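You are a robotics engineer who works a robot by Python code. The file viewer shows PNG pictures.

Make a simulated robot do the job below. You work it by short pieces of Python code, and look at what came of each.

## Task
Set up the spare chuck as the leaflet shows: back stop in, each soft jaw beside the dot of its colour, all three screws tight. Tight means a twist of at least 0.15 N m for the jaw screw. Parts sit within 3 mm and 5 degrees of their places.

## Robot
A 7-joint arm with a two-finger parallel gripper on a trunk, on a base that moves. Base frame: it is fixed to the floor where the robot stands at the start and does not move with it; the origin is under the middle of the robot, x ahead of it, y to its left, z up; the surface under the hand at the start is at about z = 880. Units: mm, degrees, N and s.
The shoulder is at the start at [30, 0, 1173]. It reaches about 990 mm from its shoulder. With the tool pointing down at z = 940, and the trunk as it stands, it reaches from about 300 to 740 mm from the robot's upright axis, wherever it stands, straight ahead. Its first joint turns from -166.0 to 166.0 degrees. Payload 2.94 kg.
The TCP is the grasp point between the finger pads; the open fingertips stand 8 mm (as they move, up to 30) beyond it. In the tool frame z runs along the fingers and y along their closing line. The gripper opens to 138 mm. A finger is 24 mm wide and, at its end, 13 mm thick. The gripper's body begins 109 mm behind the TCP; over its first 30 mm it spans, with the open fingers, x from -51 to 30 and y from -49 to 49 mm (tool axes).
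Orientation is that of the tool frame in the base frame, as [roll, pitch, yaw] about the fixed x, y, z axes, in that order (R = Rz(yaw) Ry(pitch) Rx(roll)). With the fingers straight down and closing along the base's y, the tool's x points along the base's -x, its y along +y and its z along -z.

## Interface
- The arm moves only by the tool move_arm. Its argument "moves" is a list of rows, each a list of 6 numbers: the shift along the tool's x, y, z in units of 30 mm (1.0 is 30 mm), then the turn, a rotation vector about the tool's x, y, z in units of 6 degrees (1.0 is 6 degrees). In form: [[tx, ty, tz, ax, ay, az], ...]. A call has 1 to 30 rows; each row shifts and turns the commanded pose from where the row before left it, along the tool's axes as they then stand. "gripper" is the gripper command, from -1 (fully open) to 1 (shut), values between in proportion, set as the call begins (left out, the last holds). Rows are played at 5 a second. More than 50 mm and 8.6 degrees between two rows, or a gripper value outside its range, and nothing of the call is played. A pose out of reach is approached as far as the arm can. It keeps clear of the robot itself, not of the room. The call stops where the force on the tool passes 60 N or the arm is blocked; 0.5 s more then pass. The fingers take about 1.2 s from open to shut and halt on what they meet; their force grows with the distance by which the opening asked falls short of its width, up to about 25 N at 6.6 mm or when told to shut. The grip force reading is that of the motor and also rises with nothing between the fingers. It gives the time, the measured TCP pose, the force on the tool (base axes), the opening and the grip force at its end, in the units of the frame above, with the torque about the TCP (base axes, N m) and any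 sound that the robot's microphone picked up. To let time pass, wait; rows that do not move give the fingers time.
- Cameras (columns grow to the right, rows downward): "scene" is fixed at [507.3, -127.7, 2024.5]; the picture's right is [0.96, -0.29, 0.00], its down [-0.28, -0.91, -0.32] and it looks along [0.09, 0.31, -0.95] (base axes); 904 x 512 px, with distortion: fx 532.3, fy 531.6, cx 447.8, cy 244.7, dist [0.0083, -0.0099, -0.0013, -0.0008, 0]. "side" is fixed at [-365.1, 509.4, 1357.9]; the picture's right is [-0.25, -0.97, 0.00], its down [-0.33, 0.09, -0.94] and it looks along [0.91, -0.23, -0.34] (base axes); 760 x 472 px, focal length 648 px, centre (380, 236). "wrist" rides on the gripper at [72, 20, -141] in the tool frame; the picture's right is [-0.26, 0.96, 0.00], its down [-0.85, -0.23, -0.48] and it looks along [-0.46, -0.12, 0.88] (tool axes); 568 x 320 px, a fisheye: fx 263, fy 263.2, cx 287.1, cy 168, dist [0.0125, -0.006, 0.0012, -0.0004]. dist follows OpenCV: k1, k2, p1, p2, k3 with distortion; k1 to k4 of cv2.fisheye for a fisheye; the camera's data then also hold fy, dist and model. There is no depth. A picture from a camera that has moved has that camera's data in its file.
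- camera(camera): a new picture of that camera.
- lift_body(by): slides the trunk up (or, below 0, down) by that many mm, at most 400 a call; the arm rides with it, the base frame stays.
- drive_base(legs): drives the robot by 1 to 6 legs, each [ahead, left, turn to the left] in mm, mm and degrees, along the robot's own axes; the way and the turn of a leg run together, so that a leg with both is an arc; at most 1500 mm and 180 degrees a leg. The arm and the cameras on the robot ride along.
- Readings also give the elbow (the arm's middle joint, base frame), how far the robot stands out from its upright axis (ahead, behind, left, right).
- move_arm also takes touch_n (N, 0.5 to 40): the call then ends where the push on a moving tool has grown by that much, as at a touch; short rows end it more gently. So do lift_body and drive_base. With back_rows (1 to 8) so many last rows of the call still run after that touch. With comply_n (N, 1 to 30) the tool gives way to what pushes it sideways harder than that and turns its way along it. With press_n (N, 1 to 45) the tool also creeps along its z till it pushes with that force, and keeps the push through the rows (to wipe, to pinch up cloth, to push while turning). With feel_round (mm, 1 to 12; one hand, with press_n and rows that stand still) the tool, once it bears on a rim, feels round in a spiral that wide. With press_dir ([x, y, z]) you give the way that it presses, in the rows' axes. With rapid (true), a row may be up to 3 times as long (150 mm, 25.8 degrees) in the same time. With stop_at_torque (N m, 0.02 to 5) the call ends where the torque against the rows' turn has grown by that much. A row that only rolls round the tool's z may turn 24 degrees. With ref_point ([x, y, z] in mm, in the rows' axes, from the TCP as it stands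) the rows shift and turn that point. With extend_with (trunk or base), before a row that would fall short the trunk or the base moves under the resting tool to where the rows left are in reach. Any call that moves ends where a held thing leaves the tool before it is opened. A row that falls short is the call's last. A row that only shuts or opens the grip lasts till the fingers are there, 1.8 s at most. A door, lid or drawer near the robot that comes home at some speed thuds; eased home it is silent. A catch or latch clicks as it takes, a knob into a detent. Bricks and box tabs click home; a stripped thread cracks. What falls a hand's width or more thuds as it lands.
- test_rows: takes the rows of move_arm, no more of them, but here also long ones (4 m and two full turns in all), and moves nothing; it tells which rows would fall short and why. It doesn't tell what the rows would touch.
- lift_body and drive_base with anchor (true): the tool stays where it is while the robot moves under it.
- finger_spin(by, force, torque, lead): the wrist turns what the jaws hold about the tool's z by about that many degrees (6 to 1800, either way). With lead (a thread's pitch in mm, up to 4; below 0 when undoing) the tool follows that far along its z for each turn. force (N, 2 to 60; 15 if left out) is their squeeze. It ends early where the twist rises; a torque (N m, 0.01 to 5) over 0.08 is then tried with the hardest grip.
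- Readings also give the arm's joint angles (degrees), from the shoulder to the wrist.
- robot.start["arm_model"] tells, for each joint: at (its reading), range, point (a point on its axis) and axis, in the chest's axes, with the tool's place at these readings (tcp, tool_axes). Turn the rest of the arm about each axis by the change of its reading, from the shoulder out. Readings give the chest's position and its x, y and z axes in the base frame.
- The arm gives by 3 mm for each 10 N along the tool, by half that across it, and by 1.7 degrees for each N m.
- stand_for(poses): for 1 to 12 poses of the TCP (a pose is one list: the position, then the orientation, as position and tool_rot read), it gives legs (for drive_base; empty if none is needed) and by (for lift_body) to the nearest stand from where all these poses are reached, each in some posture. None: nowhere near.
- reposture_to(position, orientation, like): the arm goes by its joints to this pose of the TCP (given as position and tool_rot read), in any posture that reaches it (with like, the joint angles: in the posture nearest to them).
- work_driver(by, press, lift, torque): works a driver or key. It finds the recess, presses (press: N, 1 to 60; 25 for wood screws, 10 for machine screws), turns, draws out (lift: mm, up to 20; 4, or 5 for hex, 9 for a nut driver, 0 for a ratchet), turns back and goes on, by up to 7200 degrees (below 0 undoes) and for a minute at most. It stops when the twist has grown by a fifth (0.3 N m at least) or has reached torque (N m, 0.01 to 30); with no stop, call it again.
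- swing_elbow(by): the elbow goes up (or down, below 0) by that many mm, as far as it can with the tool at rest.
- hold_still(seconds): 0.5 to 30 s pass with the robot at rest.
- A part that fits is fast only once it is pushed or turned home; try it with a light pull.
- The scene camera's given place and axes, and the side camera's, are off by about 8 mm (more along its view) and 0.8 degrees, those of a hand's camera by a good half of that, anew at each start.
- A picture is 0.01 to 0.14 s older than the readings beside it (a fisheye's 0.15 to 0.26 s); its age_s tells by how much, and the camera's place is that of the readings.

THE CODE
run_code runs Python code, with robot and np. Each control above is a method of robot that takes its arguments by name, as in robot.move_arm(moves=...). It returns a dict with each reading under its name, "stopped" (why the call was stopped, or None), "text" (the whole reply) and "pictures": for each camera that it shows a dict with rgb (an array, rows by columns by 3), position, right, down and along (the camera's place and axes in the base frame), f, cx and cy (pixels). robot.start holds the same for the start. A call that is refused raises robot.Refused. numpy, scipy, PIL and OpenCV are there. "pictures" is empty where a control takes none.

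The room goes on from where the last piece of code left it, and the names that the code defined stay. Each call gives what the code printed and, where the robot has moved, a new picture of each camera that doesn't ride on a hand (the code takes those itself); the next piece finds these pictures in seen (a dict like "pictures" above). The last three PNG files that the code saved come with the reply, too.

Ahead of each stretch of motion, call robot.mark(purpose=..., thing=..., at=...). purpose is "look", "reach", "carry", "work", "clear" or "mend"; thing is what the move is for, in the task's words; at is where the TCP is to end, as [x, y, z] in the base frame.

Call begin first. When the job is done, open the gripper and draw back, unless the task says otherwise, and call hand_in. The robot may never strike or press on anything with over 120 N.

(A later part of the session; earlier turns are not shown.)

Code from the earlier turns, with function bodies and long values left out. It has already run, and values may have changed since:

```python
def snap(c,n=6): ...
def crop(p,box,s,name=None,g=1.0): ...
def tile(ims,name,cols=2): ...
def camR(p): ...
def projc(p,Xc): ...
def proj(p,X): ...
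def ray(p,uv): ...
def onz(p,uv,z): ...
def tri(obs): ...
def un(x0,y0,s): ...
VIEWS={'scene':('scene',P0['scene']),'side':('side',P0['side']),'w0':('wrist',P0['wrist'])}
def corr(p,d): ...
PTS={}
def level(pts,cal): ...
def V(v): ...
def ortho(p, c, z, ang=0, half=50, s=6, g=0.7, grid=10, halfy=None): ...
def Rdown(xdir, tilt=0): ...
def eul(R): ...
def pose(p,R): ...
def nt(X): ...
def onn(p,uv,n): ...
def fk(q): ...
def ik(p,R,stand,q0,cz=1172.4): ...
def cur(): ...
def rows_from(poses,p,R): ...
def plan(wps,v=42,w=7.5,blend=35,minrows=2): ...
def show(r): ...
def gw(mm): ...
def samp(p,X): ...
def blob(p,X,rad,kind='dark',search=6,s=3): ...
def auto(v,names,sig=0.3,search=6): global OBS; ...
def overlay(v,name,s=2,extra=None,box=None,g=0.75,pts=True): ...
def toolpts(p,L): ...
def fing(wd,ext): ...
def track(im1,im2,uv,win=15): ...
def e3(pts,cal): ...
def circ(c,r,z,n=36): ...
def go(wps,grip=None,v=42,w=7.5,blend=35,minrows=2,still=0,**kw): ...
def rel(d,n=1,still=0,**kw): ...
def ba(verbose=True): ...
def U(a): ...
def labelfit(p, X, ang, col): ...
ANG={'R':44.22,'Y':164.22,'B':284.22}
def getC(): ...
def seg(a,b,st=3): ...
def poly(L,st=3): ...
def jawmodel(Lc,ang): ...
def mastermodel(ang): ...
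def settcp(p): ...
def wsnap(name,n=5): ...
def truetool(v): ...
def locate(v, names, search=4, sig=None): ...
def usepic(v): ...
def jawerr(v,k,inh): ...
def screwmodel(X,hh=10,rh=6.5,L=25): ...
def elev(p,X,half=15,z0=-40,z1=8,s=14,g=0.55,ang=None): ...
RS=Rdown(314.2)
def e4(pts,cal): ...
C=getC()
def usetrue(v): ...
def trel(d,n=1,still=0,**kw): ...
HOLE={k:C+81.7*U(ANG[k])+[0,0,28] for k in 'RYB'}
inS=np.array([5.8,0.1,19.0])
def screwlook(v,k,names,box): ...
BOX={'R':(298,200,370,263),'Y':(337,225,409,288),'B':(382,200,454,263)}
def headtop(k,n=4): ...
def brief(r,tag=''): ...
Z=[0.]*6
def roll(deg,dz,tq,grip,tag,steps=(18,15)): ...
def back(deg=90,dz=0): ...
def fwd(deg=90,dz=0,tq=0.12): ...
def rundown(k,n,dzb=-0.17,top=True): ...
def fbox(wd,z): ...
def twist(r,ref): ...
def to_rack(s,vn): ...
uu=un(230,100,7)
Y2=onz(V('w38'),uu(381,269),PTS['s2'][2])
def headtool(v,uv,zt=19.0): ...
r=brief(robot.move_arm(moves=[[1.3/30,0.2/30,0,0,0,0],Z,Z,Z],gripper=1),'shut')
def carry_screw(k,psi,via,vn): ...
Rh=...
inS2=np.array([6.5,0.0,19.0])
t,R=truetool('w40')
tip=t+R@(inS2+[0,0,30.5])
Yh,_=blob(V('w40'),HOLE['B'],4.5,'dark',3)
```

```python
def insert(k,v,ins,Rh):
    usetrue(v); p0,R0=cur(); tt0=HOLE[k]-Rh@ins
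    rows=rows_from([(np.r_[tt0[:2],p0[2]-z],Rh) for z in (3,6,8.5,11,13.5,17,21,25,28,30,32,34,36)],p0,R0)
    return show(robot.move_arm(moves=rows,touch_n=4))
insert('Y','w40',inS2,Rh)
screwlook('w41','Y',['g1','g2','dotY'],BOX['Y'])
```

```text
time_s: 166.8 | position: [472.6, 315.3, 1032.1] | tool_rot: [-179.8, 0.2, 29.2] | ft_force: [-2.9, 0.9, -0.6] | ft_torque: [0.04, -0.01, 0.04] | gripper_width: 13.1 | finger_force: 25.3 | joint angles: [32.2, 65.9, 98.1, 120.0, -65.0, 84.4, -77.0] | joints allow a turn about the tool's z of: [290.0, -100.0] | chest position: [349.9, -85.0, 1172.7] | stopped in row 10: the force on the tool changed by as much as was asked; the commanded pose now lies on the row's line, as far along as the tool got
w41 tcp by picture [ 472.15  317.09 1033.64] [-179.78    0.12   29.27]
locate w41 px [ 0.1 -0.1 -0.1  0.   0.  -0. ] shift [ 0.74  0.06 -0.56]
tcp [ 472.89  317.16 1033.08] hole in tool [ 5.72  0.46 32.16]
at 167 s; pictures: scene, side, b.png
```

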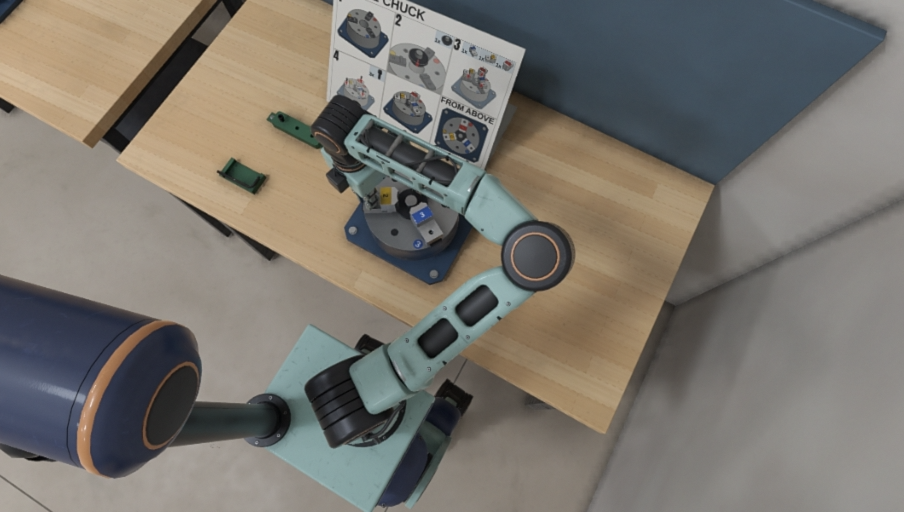

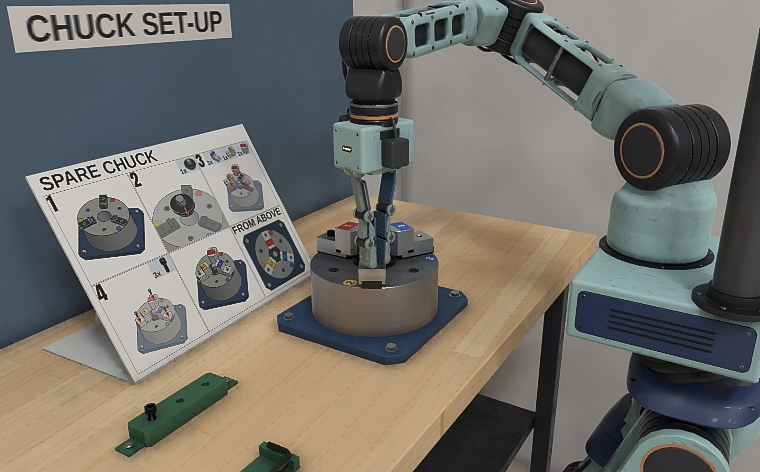

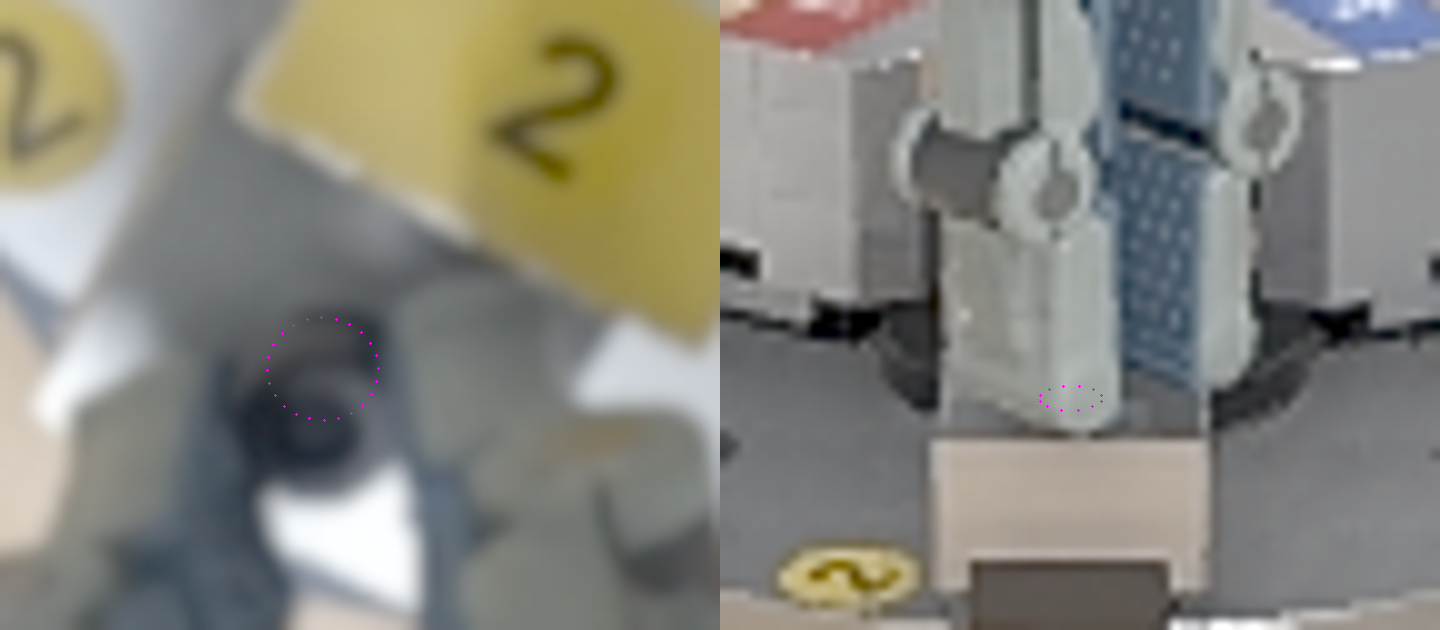

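```python
robot.mark(purpose='work',thing='jaw screw',at=[472,321,1030])
REF=[6.2,0,0]
r=brief(robot.move_arm(moves=[[-0.5/30,0.3/30,1.2/30,0,0,0]]+[[0,0,0,0,0,15/6]]*6,ref_point=REF,stop_at_torque=0.15),'start')
if not r['stopped']:
    for i in range(3):
        r=back(dz=-0.5)
        if r['stopped'] or np.linalg.norm(r['ft_force'])>6: break
        r=fwd(dz=0.6)
        if r['stopped'] or np.linalg.norm(r['ft_force'])>12: break
    else: rundown('Y',4,dzb=-0.31,top=False)
brief(robot.hold_still(seconds=0.5))
screwlook('w42','Y',['g1','g2','g3'],BOX['Y'])
```

```text
start 168.5 [473.7, 324.8, 1032.4] [179.9, 0.5, -60.5] F [-2.9, 2.5, 1.8] T [0.05, -0.01, 0.02] w 13.1 25.0  []
back18 170.7 [470.7, 314.5, 1031.6] [-179.8, 0.1, 29.5] F [-0.7, 0.5, 0.6] T [0.01, -0.01, -0.02] w 18.0 0.1  []
turn18 172.8 [475.0, 325.9, 1031.9] [-179.7, 0.4, -60.5] F [-1.0, 4.4, -0.1] T [0.07, 0.09, 0.02] w 13.1 25.2  []
back18 175.1 [472.6, 314.6, 1032.3] [-180.0, 0.0, 29.6] F [0.8, 0.2, 0.8] T [0.04, -0.01, 0.02] w 18.7 0.1  []
turn18 177.0 [474.2, 324.9, 1032.3] [-180.0, 0.4, -60.4] F [-1.5, 4.7, 0.2] T [0.11, 0.07, 0.08] w 13.2 25.2  []
back18 179.3 [471.2, 314.9, 1032.6] [-179.8, 0.3, 29.5] F [0.5, 0.0, -0.5] T [-0.01, 0.01, -0.02] w 17.6 0.0  []
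turn18 181.4 [473.2, 325.2, 1031.0] [-179.9, 0.3, -60.5] F [-1.5, 3.4, 1.9] T [0.03, 0.09, 0.04] w 13.0 25.1  []
back18 183.3 [473.4, 314.6, 1032.2] [-179.9, -0.1, 29.3] F [1.0, -0.4, 0.4] T [-0.03, 0.06, -0.01] w 18.9 0.2  []
turn18 185.1 [475.1, 324.6, 1032.0] [-179.9, 0.3, -60.6] F [-0.3, 3.4, -0.4] T [0.12, 0.11, 0.01] w 13.1 25.5  []
back18 187.7 [472.6, 314.5, 1030.0] [-179.9, -0.1, 29.6] F [0.2, -0.7, 0.2] T [0.02, 0.02, 0.01] w 18.1 0.0  []
turn18 189.6 [473.7, 324.8, 1032.2] [180.0, 0.2, -60.7] F [-2.0, 3.8, 1.5] T [0.06, 0.12, -0.04] w 13.4 25.3  []
back18 191.5 [472.7, 314.6, 1032.2] [-179.7, 0.0, 29.2] F [-0.8, 0.6, -0.2] T [0.01, 0.02, 0.0] w 18.7 0.0  []
turn18 193.6 [474.1, 324.5, 1032.3] [180.0, 0.4, -60.9] F [-0.6, 3.1, 0.8] T [0.03, 0.05, 0.02] w 13.3 24.9  []
back18 195.6 [473.3, 314.9, 1031.2] [-179.8, 0.0, 29.6] F [-0.4, -0.5, -0.8] T [0.02, 0.04, 0.03] w 18.2 0.0  []
turn18 197.5 [475.4, 324.8, 1030.9] [179.9, 0.3, -60.7] F [-1.3, -0.4, 0.1] T [-0.01, 0.02, 0.0] w 13.3 24.5  []
 198.0 [475.4, 324.8, 1030.9] [180.0, 0.1, -60.5] F [-0.6, -0.1, 0.5] T [0.03, 0.02, 0.02] w 13.3 25.5  []
w42 tcp by picture [ 474.64  325.21 1030.15] [179.93  -0.02 -60.5 ]
locate w42 px [-0.   0.1  0.  -0.  -0.1 -0.1] shift [ 0.68 -0.66  1.03]
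tcp [ 475.33  324.55 1031.18] hole in tool [ 5.56  0.09 30.28]
at 198 s; pictures: scene, side, b.png
```

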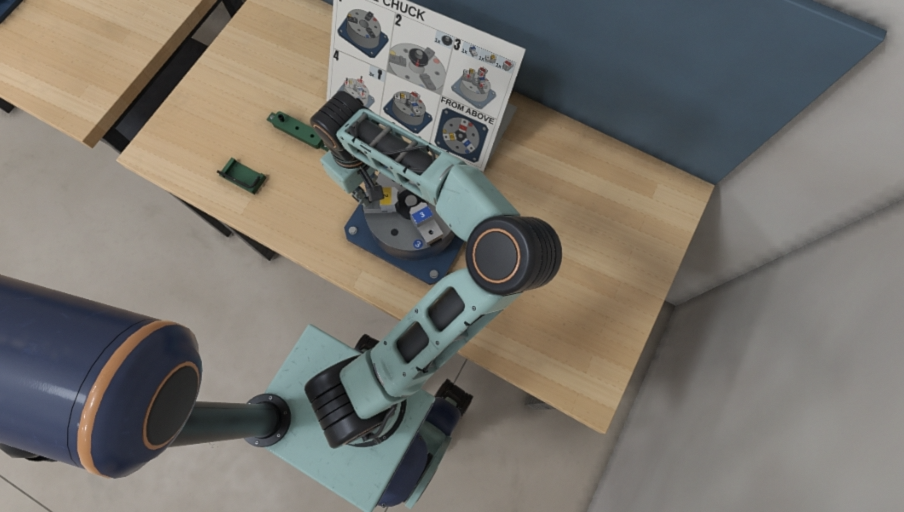

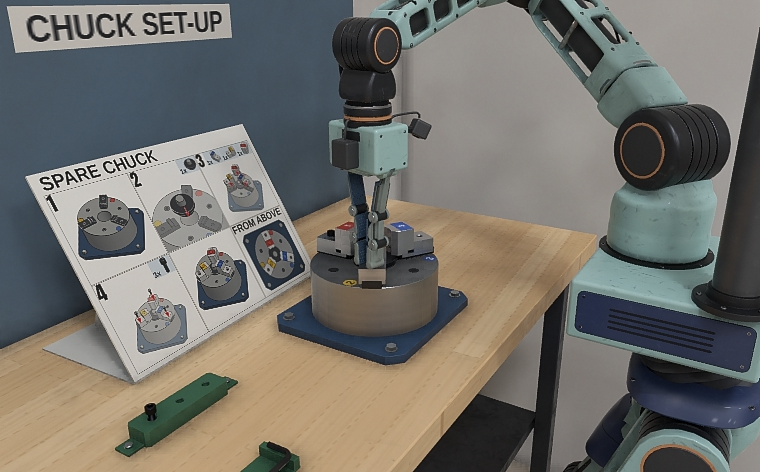

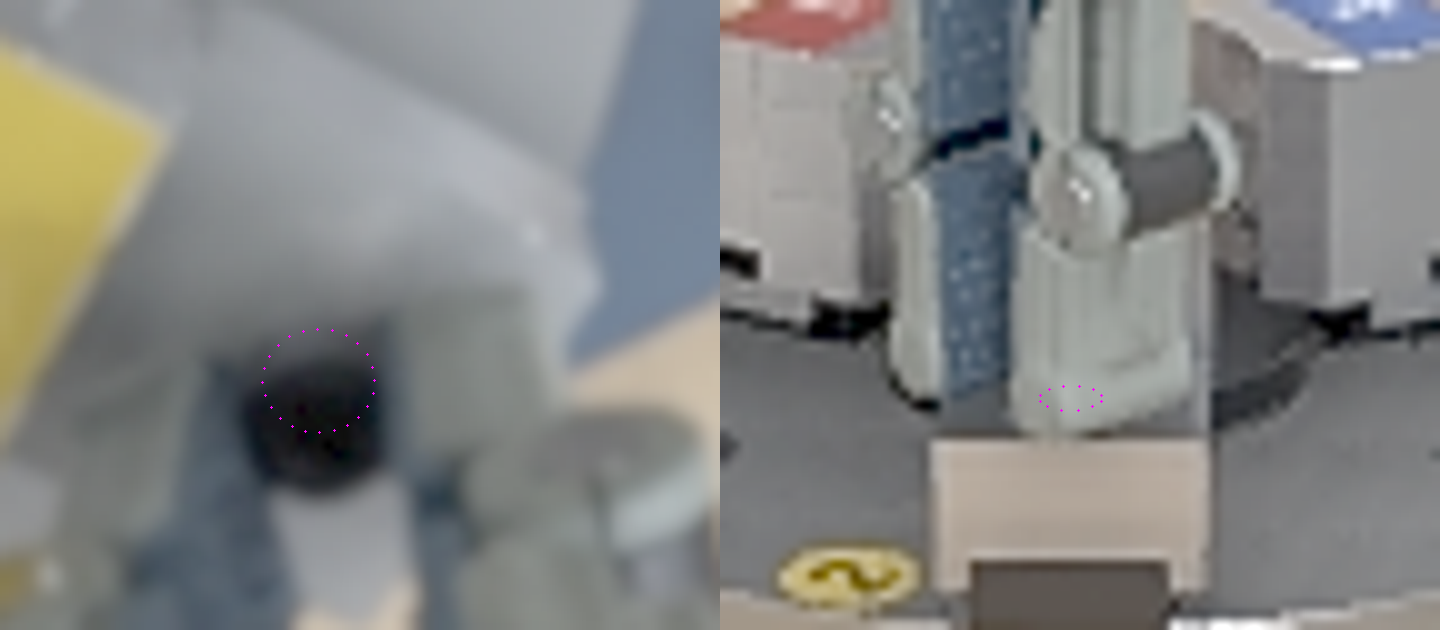

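```python
def rundown(k,n,dzb=-0.31):
    for i in range(n):
        r=back(dz=dzb)
        if r['stopped'] or np.linalg.norm(r['ft_force'])>5: return r
        r=fwd(dz=0.31)
        if r['stopped'] or np.linalg.norm(r['ft_force'])>12 or r['gripper_width']<12.7: return r
rundown('Y',9,dzb=-0.25)
brief(robot.hold_still(seconds=0.5))
screwlook('w43','Y',['g1','g2'],BOX['Y'])
```

```text
back18 199.9 [472.5, 313.6, 1031.0] [179.9, -0.1, 29.4] F [-0.5, 0.6, 0.4] T [-0.02, -0.04, 0.05] w 18.6 0.1  []
turn18 201.8 [473.3, 324.5, 1032.0] [179.9, 0.5, -60.7] F [-2.5, 4.7, 1.0] T [0.07, -0.02, 0.03] w 13.1 24.9  []
back18 204.1 [471.0, 315.4, 1031.6] [-179.9, -0.2, 29.4] F [0.6, 0.3, 0.7] T [-0.03, -0.03, -0.01] w 18.2 0.0  []
turn18 206.0 [474.0, 323.7, 1029.3] [-179.9, 0.4, -60.7] F [-1.3, 2.8, 0.0] T [0.01, 0.09, 0.02] w 13.5 24.1  []
back18 207.9 [473.4, 313.7, 1030.9] [-179.8, -0.1, 29.7] F [0.0, 0.1, -0.3] T [0.0, 0.04, 0.02] w 18.6 0.1  []
turn18 209.7 [473.3, 324.2, 1028.8] [-179.8, 0.3, -60.3] F [-0.9, 3.5, -0.5] T [0.09, 0.07, 0.0] w 13.1 24.4  []
back18 211.6 [472.3, 314.4, 1028.4] [-179.7, 0.0, 29.7] F [0.8, -0.1, -0.3] T [0.01, -0.01, 0.03] w 17.9 0.0  []
turn18 213.4 [474.8, 325.1, 1028.6] [179.9, 0.5, -60.3] F [-1.9, 3.4, 0.0] T [0.1, 0.08, 0.02] w 13.4 24.8  []
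back18 215.7 [472.6, 315.2, 1029.5] [-179.8, 0.1, 29.3] F [0.5, 0.2, 0.8] T [0.0, 0.0, 0.06] w 18.7 0.0  []
turn18 217.5 [473.7, 325.2, 1027.6] [179.9, 0.5, -60.4] F [-2.4, 3.8, 0.0] T [0.05, 0.11, 0.0] w 13.3 24.8  []
back18 219.9 [471.9, 315.3, 1028.7] [-179.9, -0.1, 29.6] F [1.1, -0.6, 3.9] T [0.01, -0.03, -0.04] w 18.0 0.1  []
turn18 221.7 [474.0, 324.2, 1029.1] [-179.9, 0.3, -59.9] F [-3.0, 3.7, 0.2] T [0.13, 0.03, 0.01] w 13.3 25.0  []
back18 224.0 [471.5, 315.3, 1027.8] [-179.9, 0.2, 29.6] F [-0.5, -0.7, 3.0] T [-0.03, 0.0, 0.03] w 18.8 0.1  []
turn18 225.9 [471.5, 322.6, 1029.1] [-179.9, 0.3, -27.5] F [1.0, 0.7, 0.3] T [-0.01, -0.01, 0.0] w 13.2 24.6 stopped in row 5: the torque grew by the amount asked; the commanded pose is now the measured one []
 226.4 [471.5, 322.6, 1029.1] [-179.9, 0.3, -27.6] F [0.0, 0.0, -0.5] T [-0.01, -0.04, 0.0] w 13.2 24.7  []
w43 tcp by picture [ 472.65  323.47 1030.55] [-179.95    0.19  -27.67]
locate w43 px [ 0.3  0.  -0.2 -0.1] shift [ 0.33 -0.77 -1.09]
tcp [ 472.97  322.7  1029.47] hole in tool [ 5.96  0.41 28.55]
at 226 s; pictures: scene, side, b.png
```

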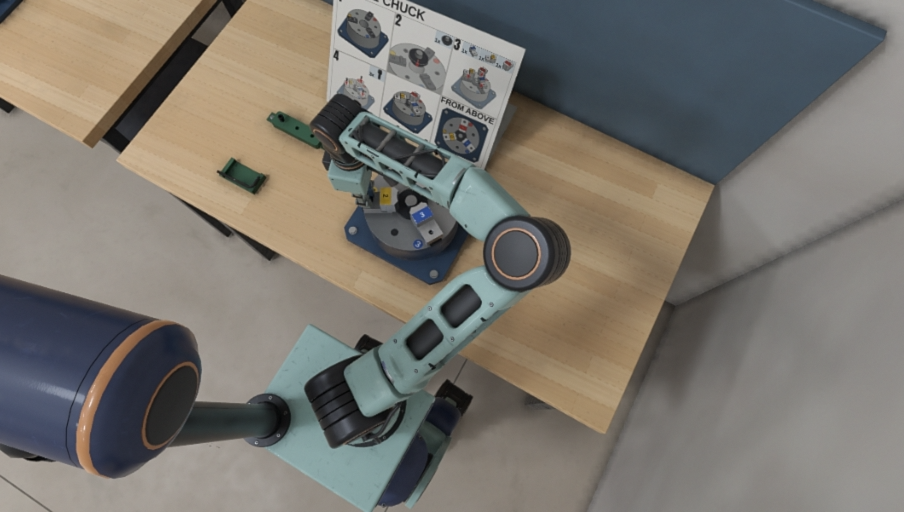

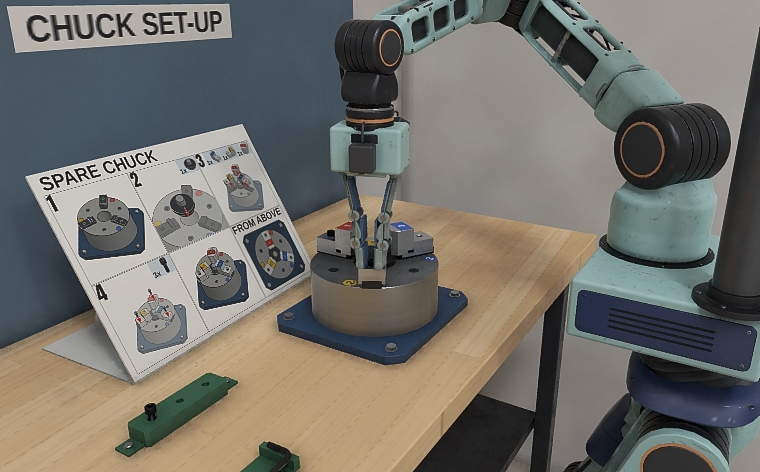

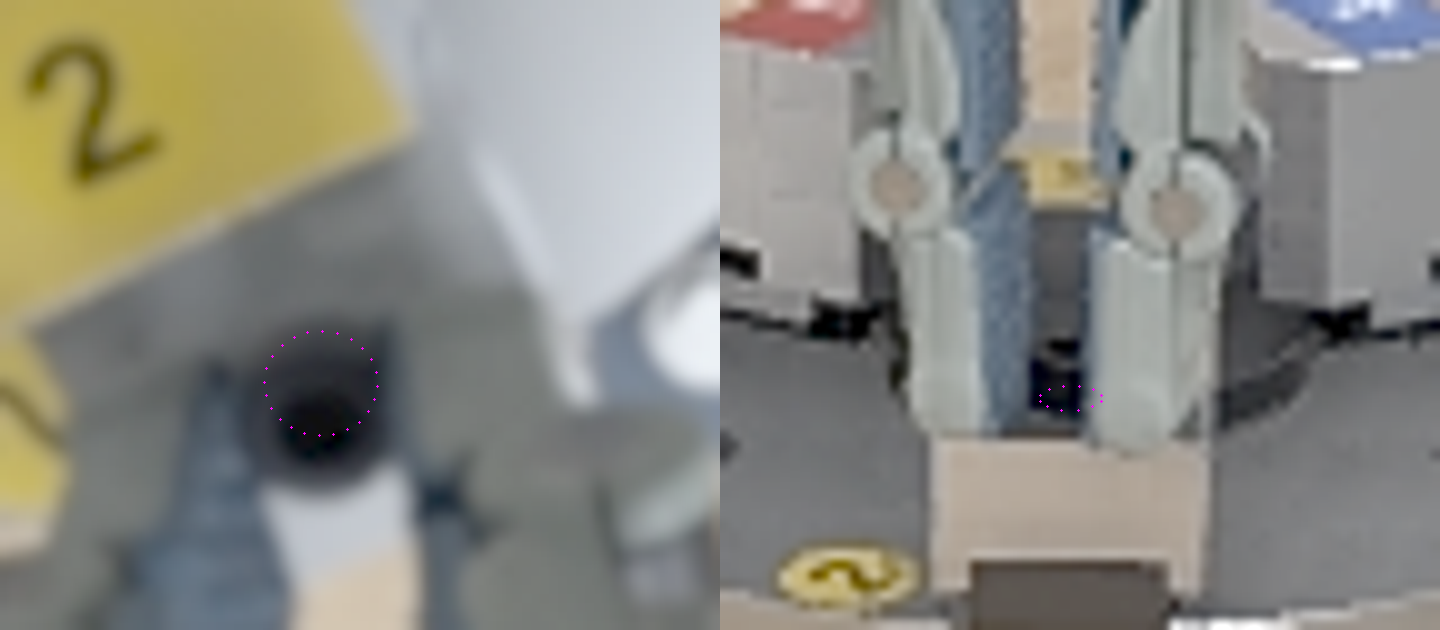

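```python
r=back(deg=54,dz=-1.0)
r=roll(85,0.0,0.22,1,'turn',steps=(8.5,)); print(twist(r,REF))
screwlook('w44','Y',['g1','g2'],BOX['Y'])
```

```text
back18 227.9 [471.1, 317.1, 1029.0] [-179.7, 0.3, 26.4] F [-0.2, 0.2, -0.7] T [-0.01, -0.03, 0.01] w 17.9 0.2  []
turn8.5 230.8 [474.3, 324.9, 1028.9] [179.9, 0.3, -58.8] F [1.1, 0.5, -0.1] T [-0.02, 0.0, 0.04] w 13.1 25.0  []
0.033
w44 tcp by picture [ 473.89  325.05 1029.89] [179.96   0.4  -58.77]
locate w44 px [ 1.4  0.3 -0.9 -0.4] shift [ 1.44 -0.6  -0.18]
tcp [ 475.32  324.45 1029.71] hole in tool [ 5.63  0.51 28.78]
at 231 s; pictures: scene, side, b.png
```

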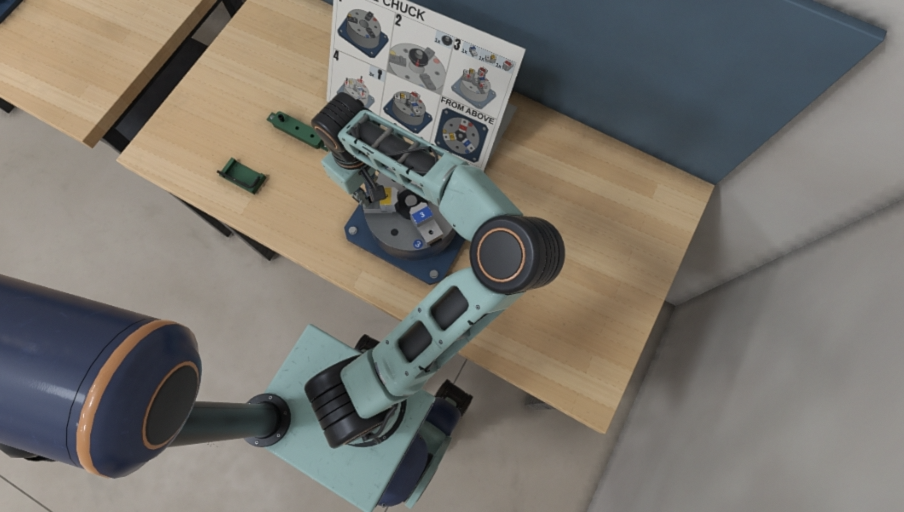

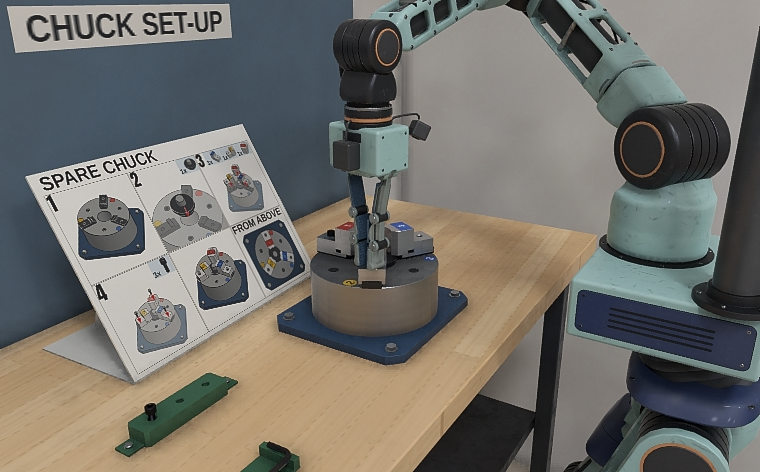

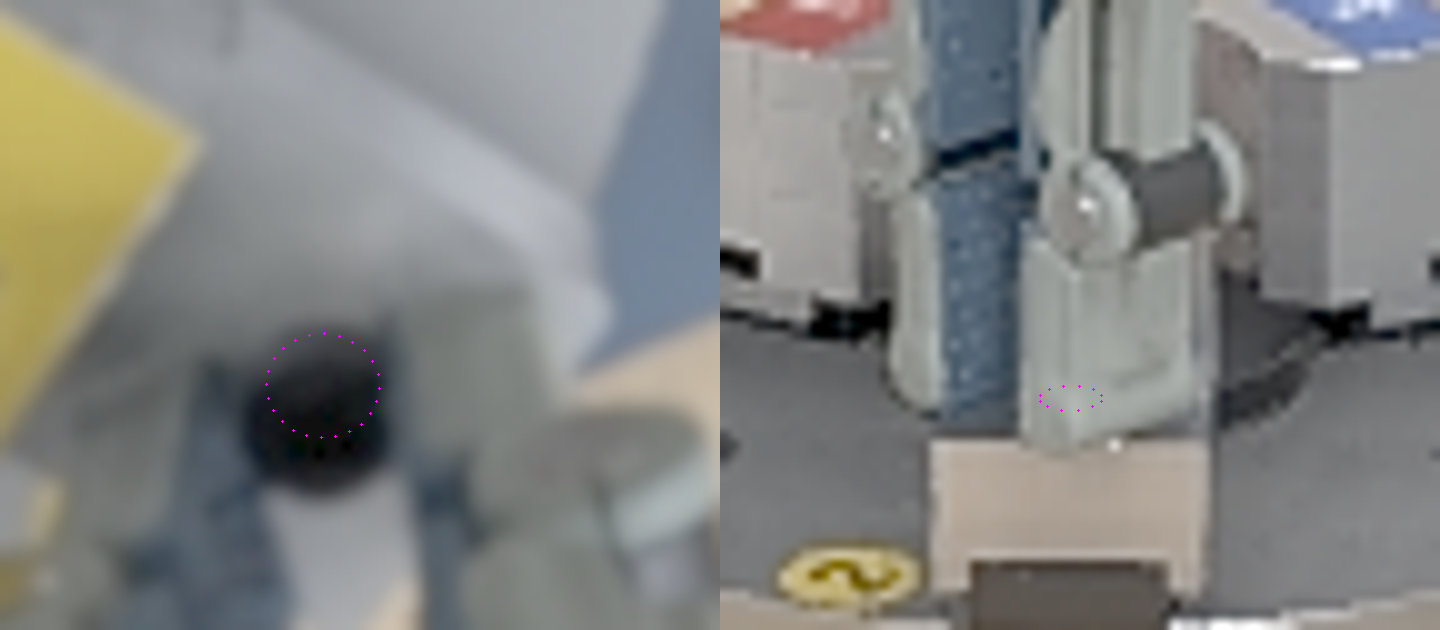

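```python
for i in range(3):
    r=back(deg=85,dz=-0.5)
    r=roll(85,0.0,0.22,1,'turn',steps=(8.5,)); print(twist(r,REF))
    if r['stopped'] or r['gripper_width']<12.7 or twist(r,REF)>0.1: break
print(r['text'])
screwlook('w45','Y',['g1','g2'],BOX['Y'])
```

```text
back18 232.7 [472.0, 316.8, 1029.1] [-179.7, 0.2, 26.5] F [-0.6, -0.4, -0.7] T [0.03, 0.0, 0.0] w 18.3 0.1  []
turn8.5 234.9 [472.0, 322.2, 1030.5] [-179.9, 0.2, -20.6] F [-0.2, -0.8, 0.5] T [0.0, 0.03, 0.0] w 11.6 24.7 stopped in row 8: the torque grew by the amount asked; the commanded pose is now the measured one []
0.005
time_s: 234.9
position: [472.0, 322.2, 1030.5]
tool_rot: [-179.9, 0.2, -20.6]
ft_force: [-0.2, -0.8, 0.5]
ft_torque: [0.0, 0.03, 0.0]
gripper_width: 11.6
finger_force: 24.7
joint angles: [32.1, 57.9, 92.7, 119.4, -60.4, 76.7, -31.0]
elbow: [663.3, 34.2, 1366.2]
joints allow a turn about the tool's z of: [240.0, -150.0]
trunk travel left (down, up): [-393.0, 60.0]
robot x, y, heading: [351.1, -84.4, 43.9]
stands out: [424.0, 283.0, 283.0, 283.0]
chest position: [350.2, -84.4, 1172.9]
chest axes: [[0.7209, 0.6931, 0.0001], [-0.6931, 0.7209, 0.0], [-0.0001, -0.0001, 1.0]]
stopped in row 8: the torque grew by the amount asked; the commanded pose is now the measured one
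w45 tcp by picture [ 471.73  322.45 1030.36] [-179.82    0.15  -20.47]
locate w45 px [-0.6 -1.   0.4  0.5] shift [ 0.99 -0.77  0.66]
tcp [ 472.71  321.68 1031.02] hole in tool [ 5.76 -0.08 30.1 ]
at 235 s; pictures: scene, side, b.png
```

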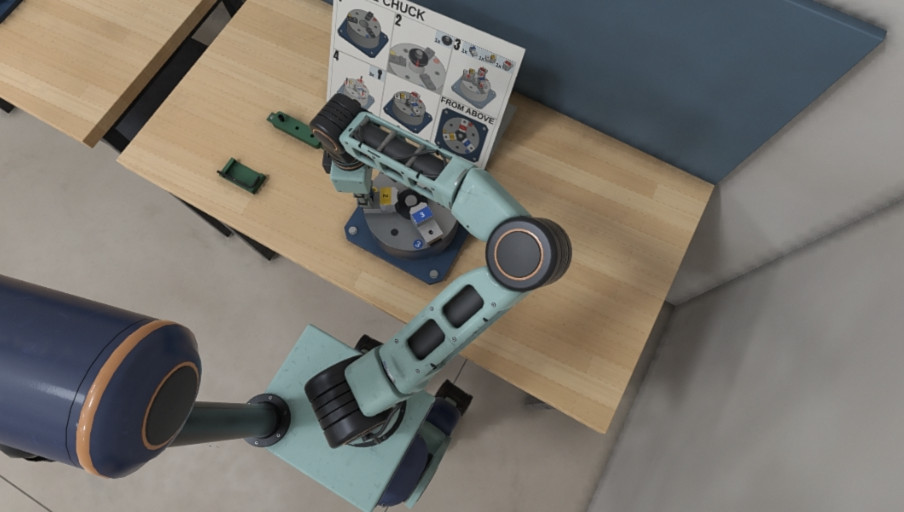

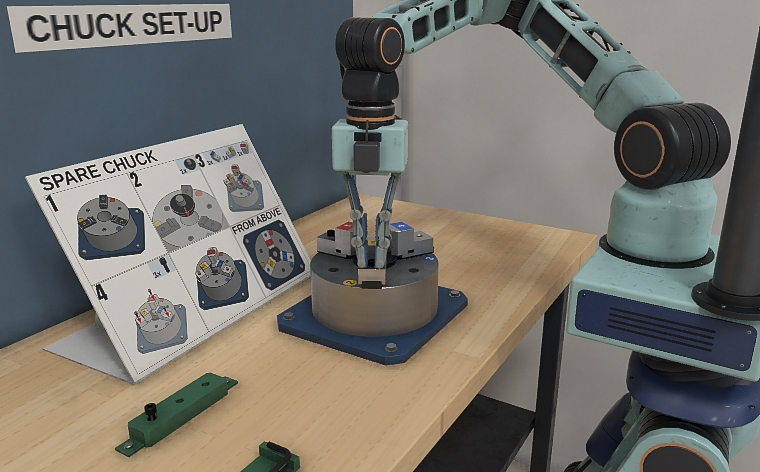

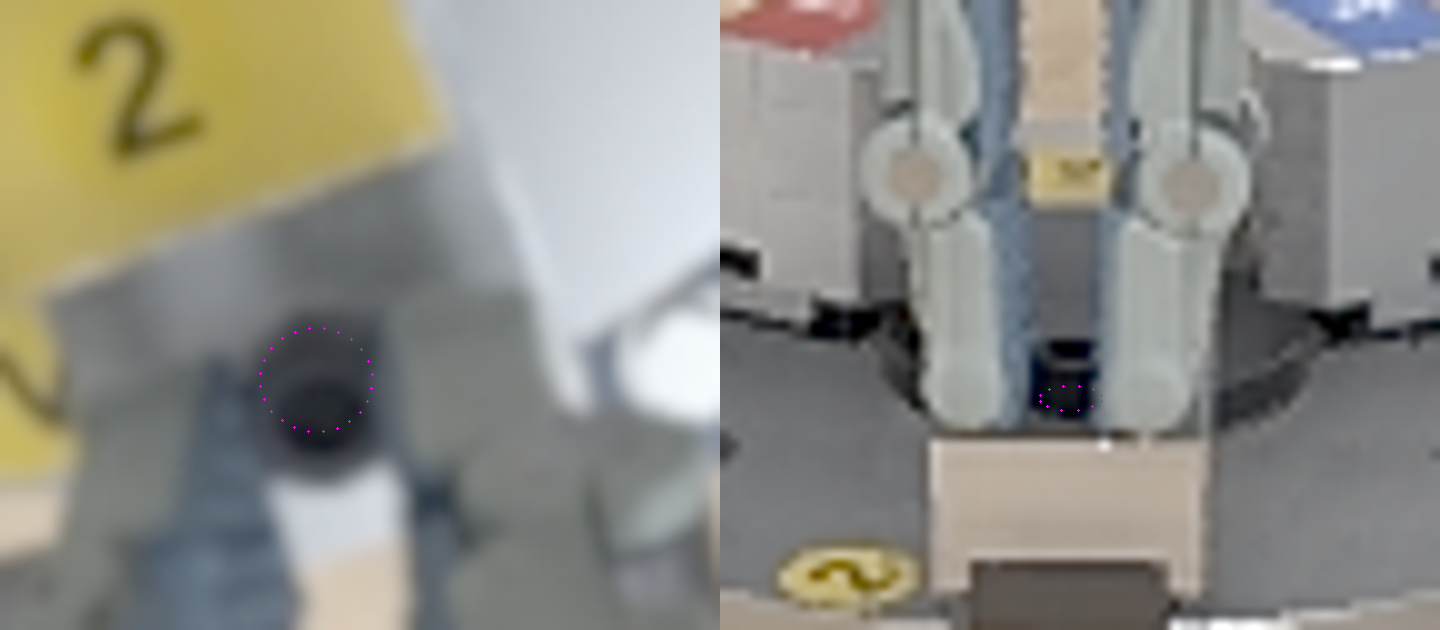

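```python
r=brief(robot.move_arm(moves=[[0,0,0,0,0,3/6]]*4,ref_point=[5.8,0,0],stop_at_torque=0.3),'pull'); print(twist(r,[5.8,0,0]))
```

```text
pull 236.5 [472.5, 323.5, 1030.4] [-179.9, 0.0, -32.2] F [-0.5, -3.0, 3.1] T [-0.08, 0.01, 0.13] w 12.9 24.9  []
0.146
at 236 s; pictures: scene, side
```

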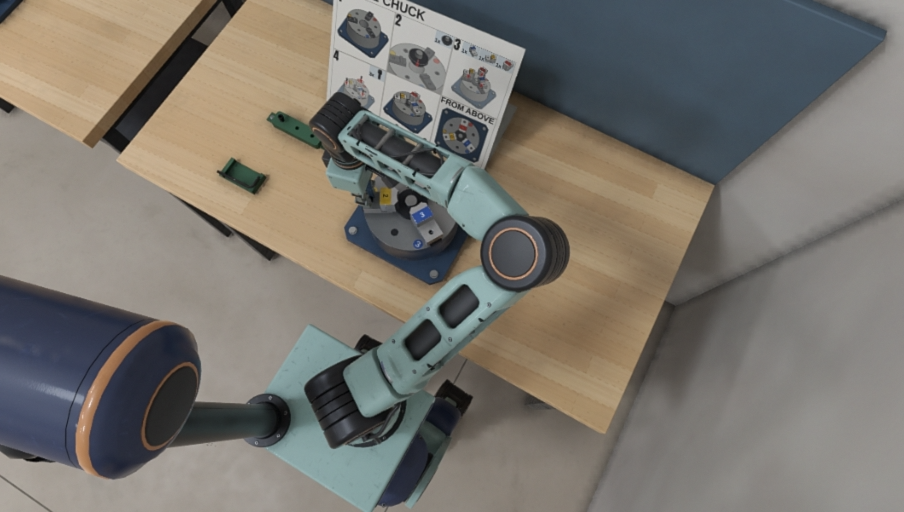

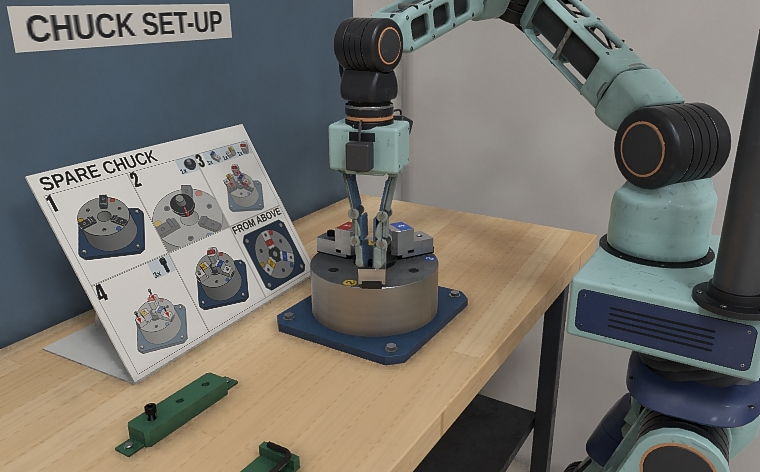

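```python
r=brief(robot.move_arm(moves=[Z]+[[1.2/30,0,0.25/30,0,0,-7.5/6]]*3,gripper=gw(18.6),ref_point=[4.0,0,0]),'back')
r=brief(robot.move_arm(moves=[Z,Z],gripper=1),'shut')
wsnap('w46'); locate('w46',['g1','g2']); t,R=truetool('w46'); h=R.T@(HOLE['Y']-t); print('hole in tool',h)
REF2=[float(h[0]+0.2),0,0]
r=brief(robot.move_arm(moves=[[0,0,0,0,0,3/6]]*9,ref_point=REF2,stop_at_torque=0.22),'turn'); print(twist(r,REF2))
```

```text
back 238.0 [476.9, 319.3, 1029.1] [-179.8, 0.2, -9.9] F [0.5, 0.5, -0.1] T [0.02, 0.02, -0.02] w 18.9 0.0  []
shut 238.7 [476.7, 319.1, 1029.1] [-179.9, 0.2, -9.9] F [-0.7, -0.5, 0.7] T [-0.06, 0.01, -0.04] w 12.6 25.0  []
w46 tcp by picture [ 476.4   320.22 1030.48] [-179.84    0.1   -10.04]
locate w46 px [ 0.1  0.  -0.1 -0.1] shift [ 0.34 -0.13 -0.39]
hole in tool [ 1.36  0.31 29.19]
turn 240.3 [474.5, 319.8, 1029.6] [-179.8, 0.0, -22.3] F [0.2, 0.1, 0.3] T [0.01, -0.01, 0.05] w 11.8 25.2 stopped in row 6: the torque grew by the amount asked; the commanded pose is now the measured one []
0.05
at 240 s; pictures: scene, side
```

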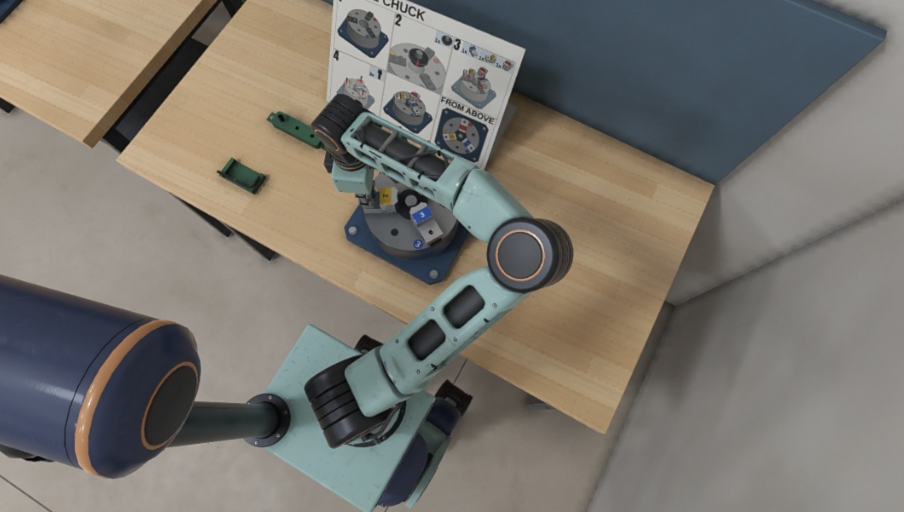

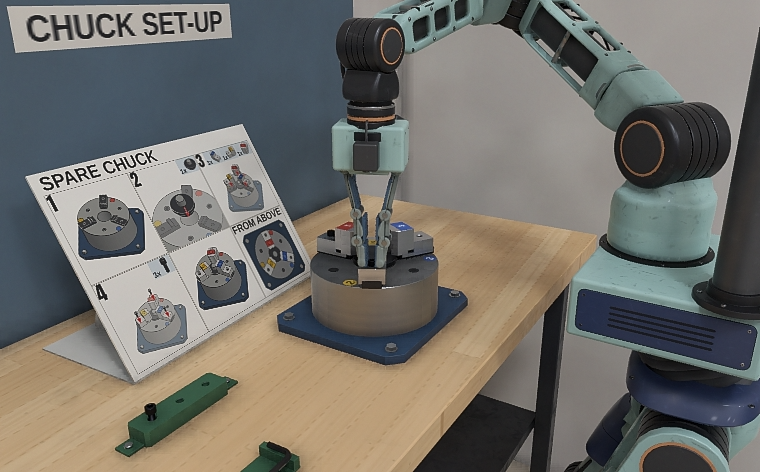

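```python
p0,R0=cur()
robot.mark(purpose='clear',thing='jaw screw',at=[float(x) for x in p0])
brief(robot.move_arm(moves=[Z],gripper=gw(24)),'open')
p0,R0=cur(); g=PTS['s1']+6*RS[:,0]+[-0.5,-0.7,0]
wps=[(p0+[0,0,45],R0),([g[0]+25,g[1]-50,1020],Rdown(317)),([g[0],g[1],962],RS)]
t=robot.test_rows(moves=plan(wps))['text']; print(t)
assert t.startswith('every')
robot.mark(purpose='reach',thing='jaw screw',at=[float(g[0]),float(g[1]),937])
go(wps,blend=18,still=2)
wsnap('w47'); overlay('w47','b.png',7,[screwmodel(PTS['s1'],8,L=9.5)],(230,100,350,200),g=0.55)
```

```text
open 240.8 [474.5, 319.7, 1029.5] [-179.8, -0.1, -22.3] F [0.9, -0.2, -0.3] T [-0.03, 0.06, 0.01] w 23.9 0.1  []
every row is in reach
time_s: 243.7 | position: [330.4, 613.2, 962.1] | tool_rot: [-180.0, -0.3, -46.0] | ft_force: [-0.1, -1.1, -0.7] | mean force: [0.12, 0.62, -0.08] | ft_torque: [0.01, -0.01, -0.02] | gripper_width: 23.9 | finger_force: 0.1 | joint angles: [-29.2, 75.4, 67.0, 45.2, -63.5, 85.1, -20.0] | joints allow a turn about the tool's z of: [200.0, -150.0] | chest position: [350.9, -85.3, 1173.2]
w47 tcp by picture [330.97 613.97 962.87] [180.    -0.34 -46.02]
at 244 s; pictures: scene, side, b.png
```

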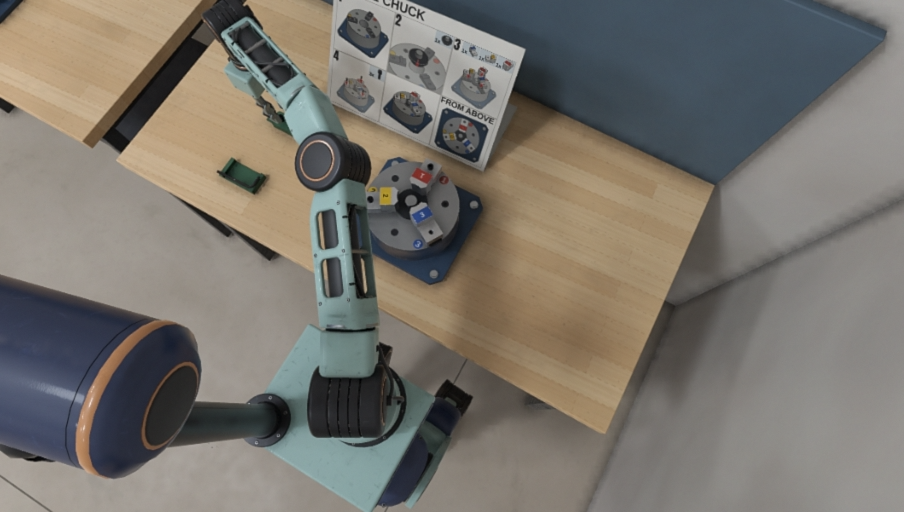

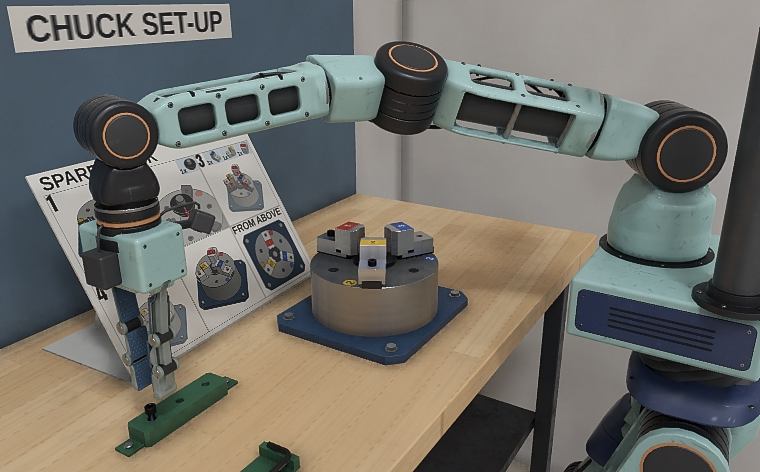

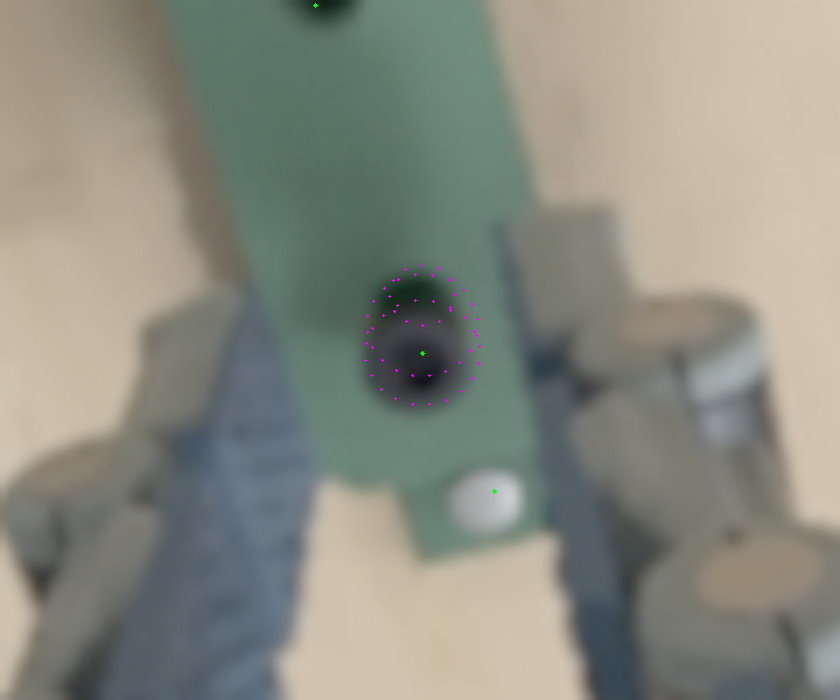

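```python
Y1=onz(V('w47'),uu(417,363),PTS['s1'][2]); print(Y1-PTS['s1'])
usetrue('w47')
go([(Y1+6*RS[:,0]+[0,0,19],RS)],v=10,still=2)
wsnap('w48'); t,R=truetool('w48'); print(R.T@(Y1-t))
overlay('w48','b.png',7,[screwmodel(Y1,8,L=9.5)],(230,100,350,200),g=0.55,pts=False)
```

```text
[-0.09  1.37  0.  ]
time_s: 244.9 | position: [329.3, 617.3, 937.1] | tool_rot: [179.8, 0.2, -46.0] | ft_force: [-0.6, 0.1, 0.4] | mean force: [0.2, -0.27, -0.4] | ft_torque: [-0.02, 0.01, 0.01] | gripper_width: 23.9 | finger_force: 0.1 | joint angles: [-29.7, 77.5, 65.9, 44.6, -63.7, 82.7, -20.3] | joints allow a turn about the tool's z of: [200.0, -150.0] | chest position: [350.9, -85.3, 1173.2]
w48 tcp by picture [330.   618.42 937.39] [179.92   0.25 -45.92]
[-4.92  1.63 19.8 ]
at 245 s; pictures: scene, side, b.png
```

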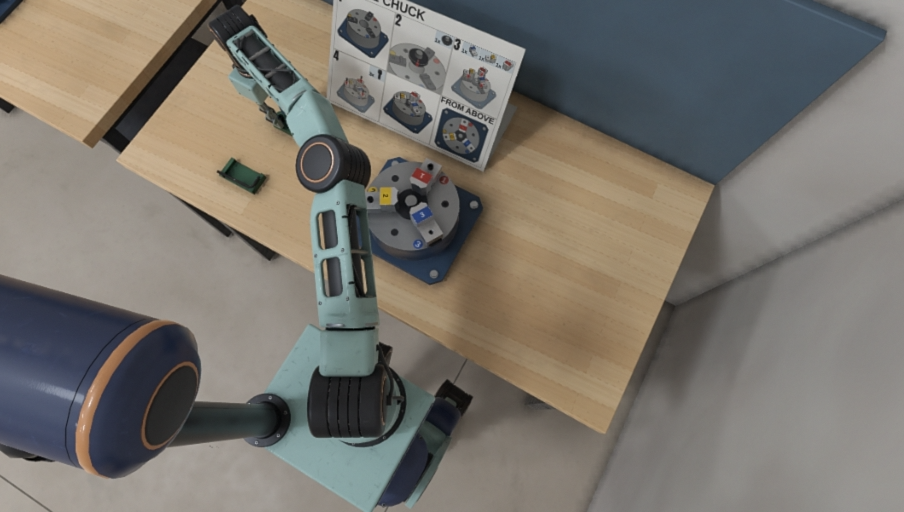

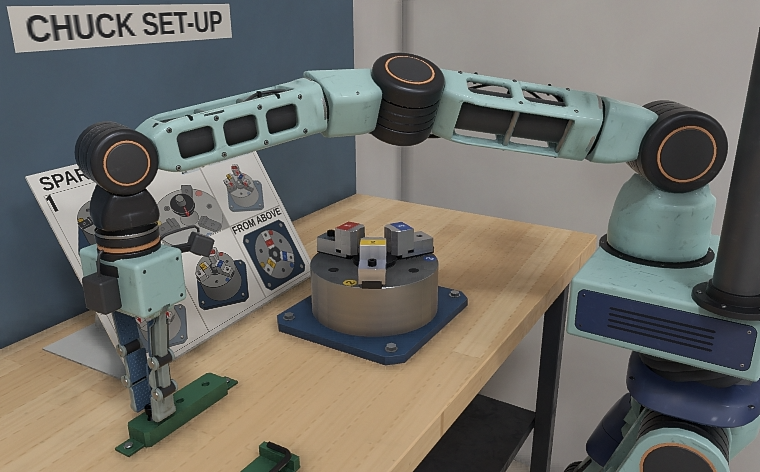

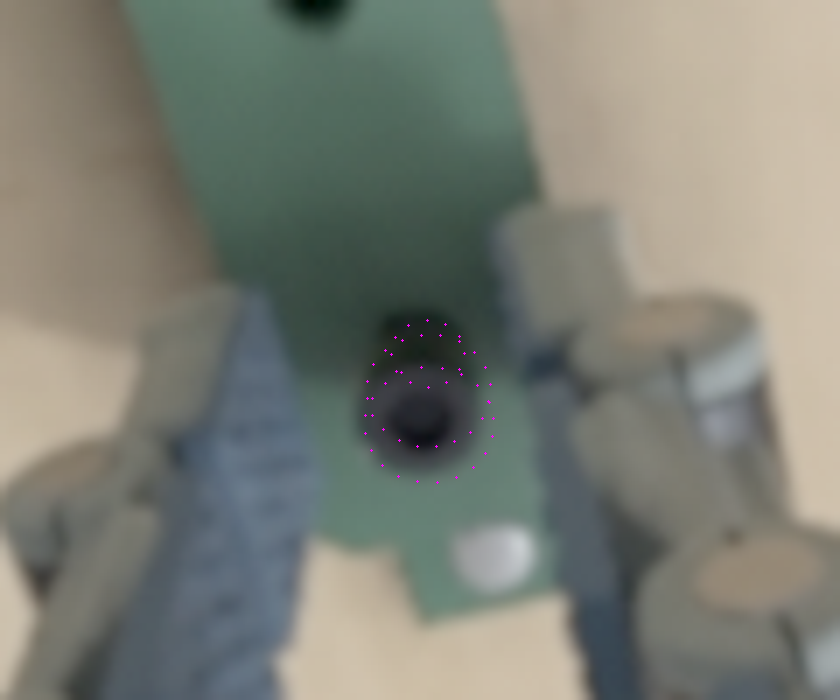

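```python
h=headtool('w48',uu(417,418),19.6); print(h)
r=brief(robot.move_arm(moves=[[(h[0]+6)/30,h[1]/30,0.7/30,0,0,0]]),'set')
r=brief(robot.move_arm(moves=[Z,Z],gripper=1),'shut')
wsnap('w49'); overlay('w49','b.png',7,None,(230,100,350,200),g=0.45,pts=False)
inS=np.array([-6.0,0,19.0])
if 11<r['gripper_width']<14.5:
    Rh=carry_screw('B',329.2,[([445,430,1094],Rdown(323))],'w50')
    t,R=truetool('w50')
    VIEWS['sx']=('side',snap('side')); overlay('sx','c.png',14,[screwmodel(t+R@inS,8,L=22.5),circ(HOLE['B'],4.5,HOLE['B'][2],12)],BOX['B'],g=0.55,pts=False)
```

```text
[-3.69  0.7  19.6 ]
set 245.6 [329.9, 614.6, 936.7] [179.9, 0.3, -45.4] F [0.7, -0.9, -0.6] T [-0.01, -0.03, 0.01] w 23.9 0.0  []
shut 246.5 [329.9, 614.7, 936.6] [179.9, 0.3, -45.4] F [-0.4, 0.4, -0.3] T [0.02, 0.0, -0.01] w 13.5 25.2  []
w49 tcp by picture [331.54 615.3  935.94] [179.82   0.32 -45.52]
every row is in reach
time_s: 250.2 | position: [579.3, 216.0, 1056.6] | tool_rot: [-180.0, -0.1, -31.1] | ft_force: [1.5, -0.2, 0.0] | mean force: [0.17, 0.0, -0.42] | ft_torque: [0.0, 0.0, -0.01] | gripper_width: 13.5 | finger_force: 24.6 | joint angles: [60.9, 59.6, 103.1, 126.5, -58.2, 81.8, -38.3] | joints allow a turn about the tool's z of: [260.0, -140.0] | chest position: [351.0, -85.3, 1173.5]
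w50 tcp by picture [ 581.33  216.27 1057.61] [-179.97   -0.08  -31.08]
at 250 s; pictures: scene, side, b.png, a.png, c.png
```

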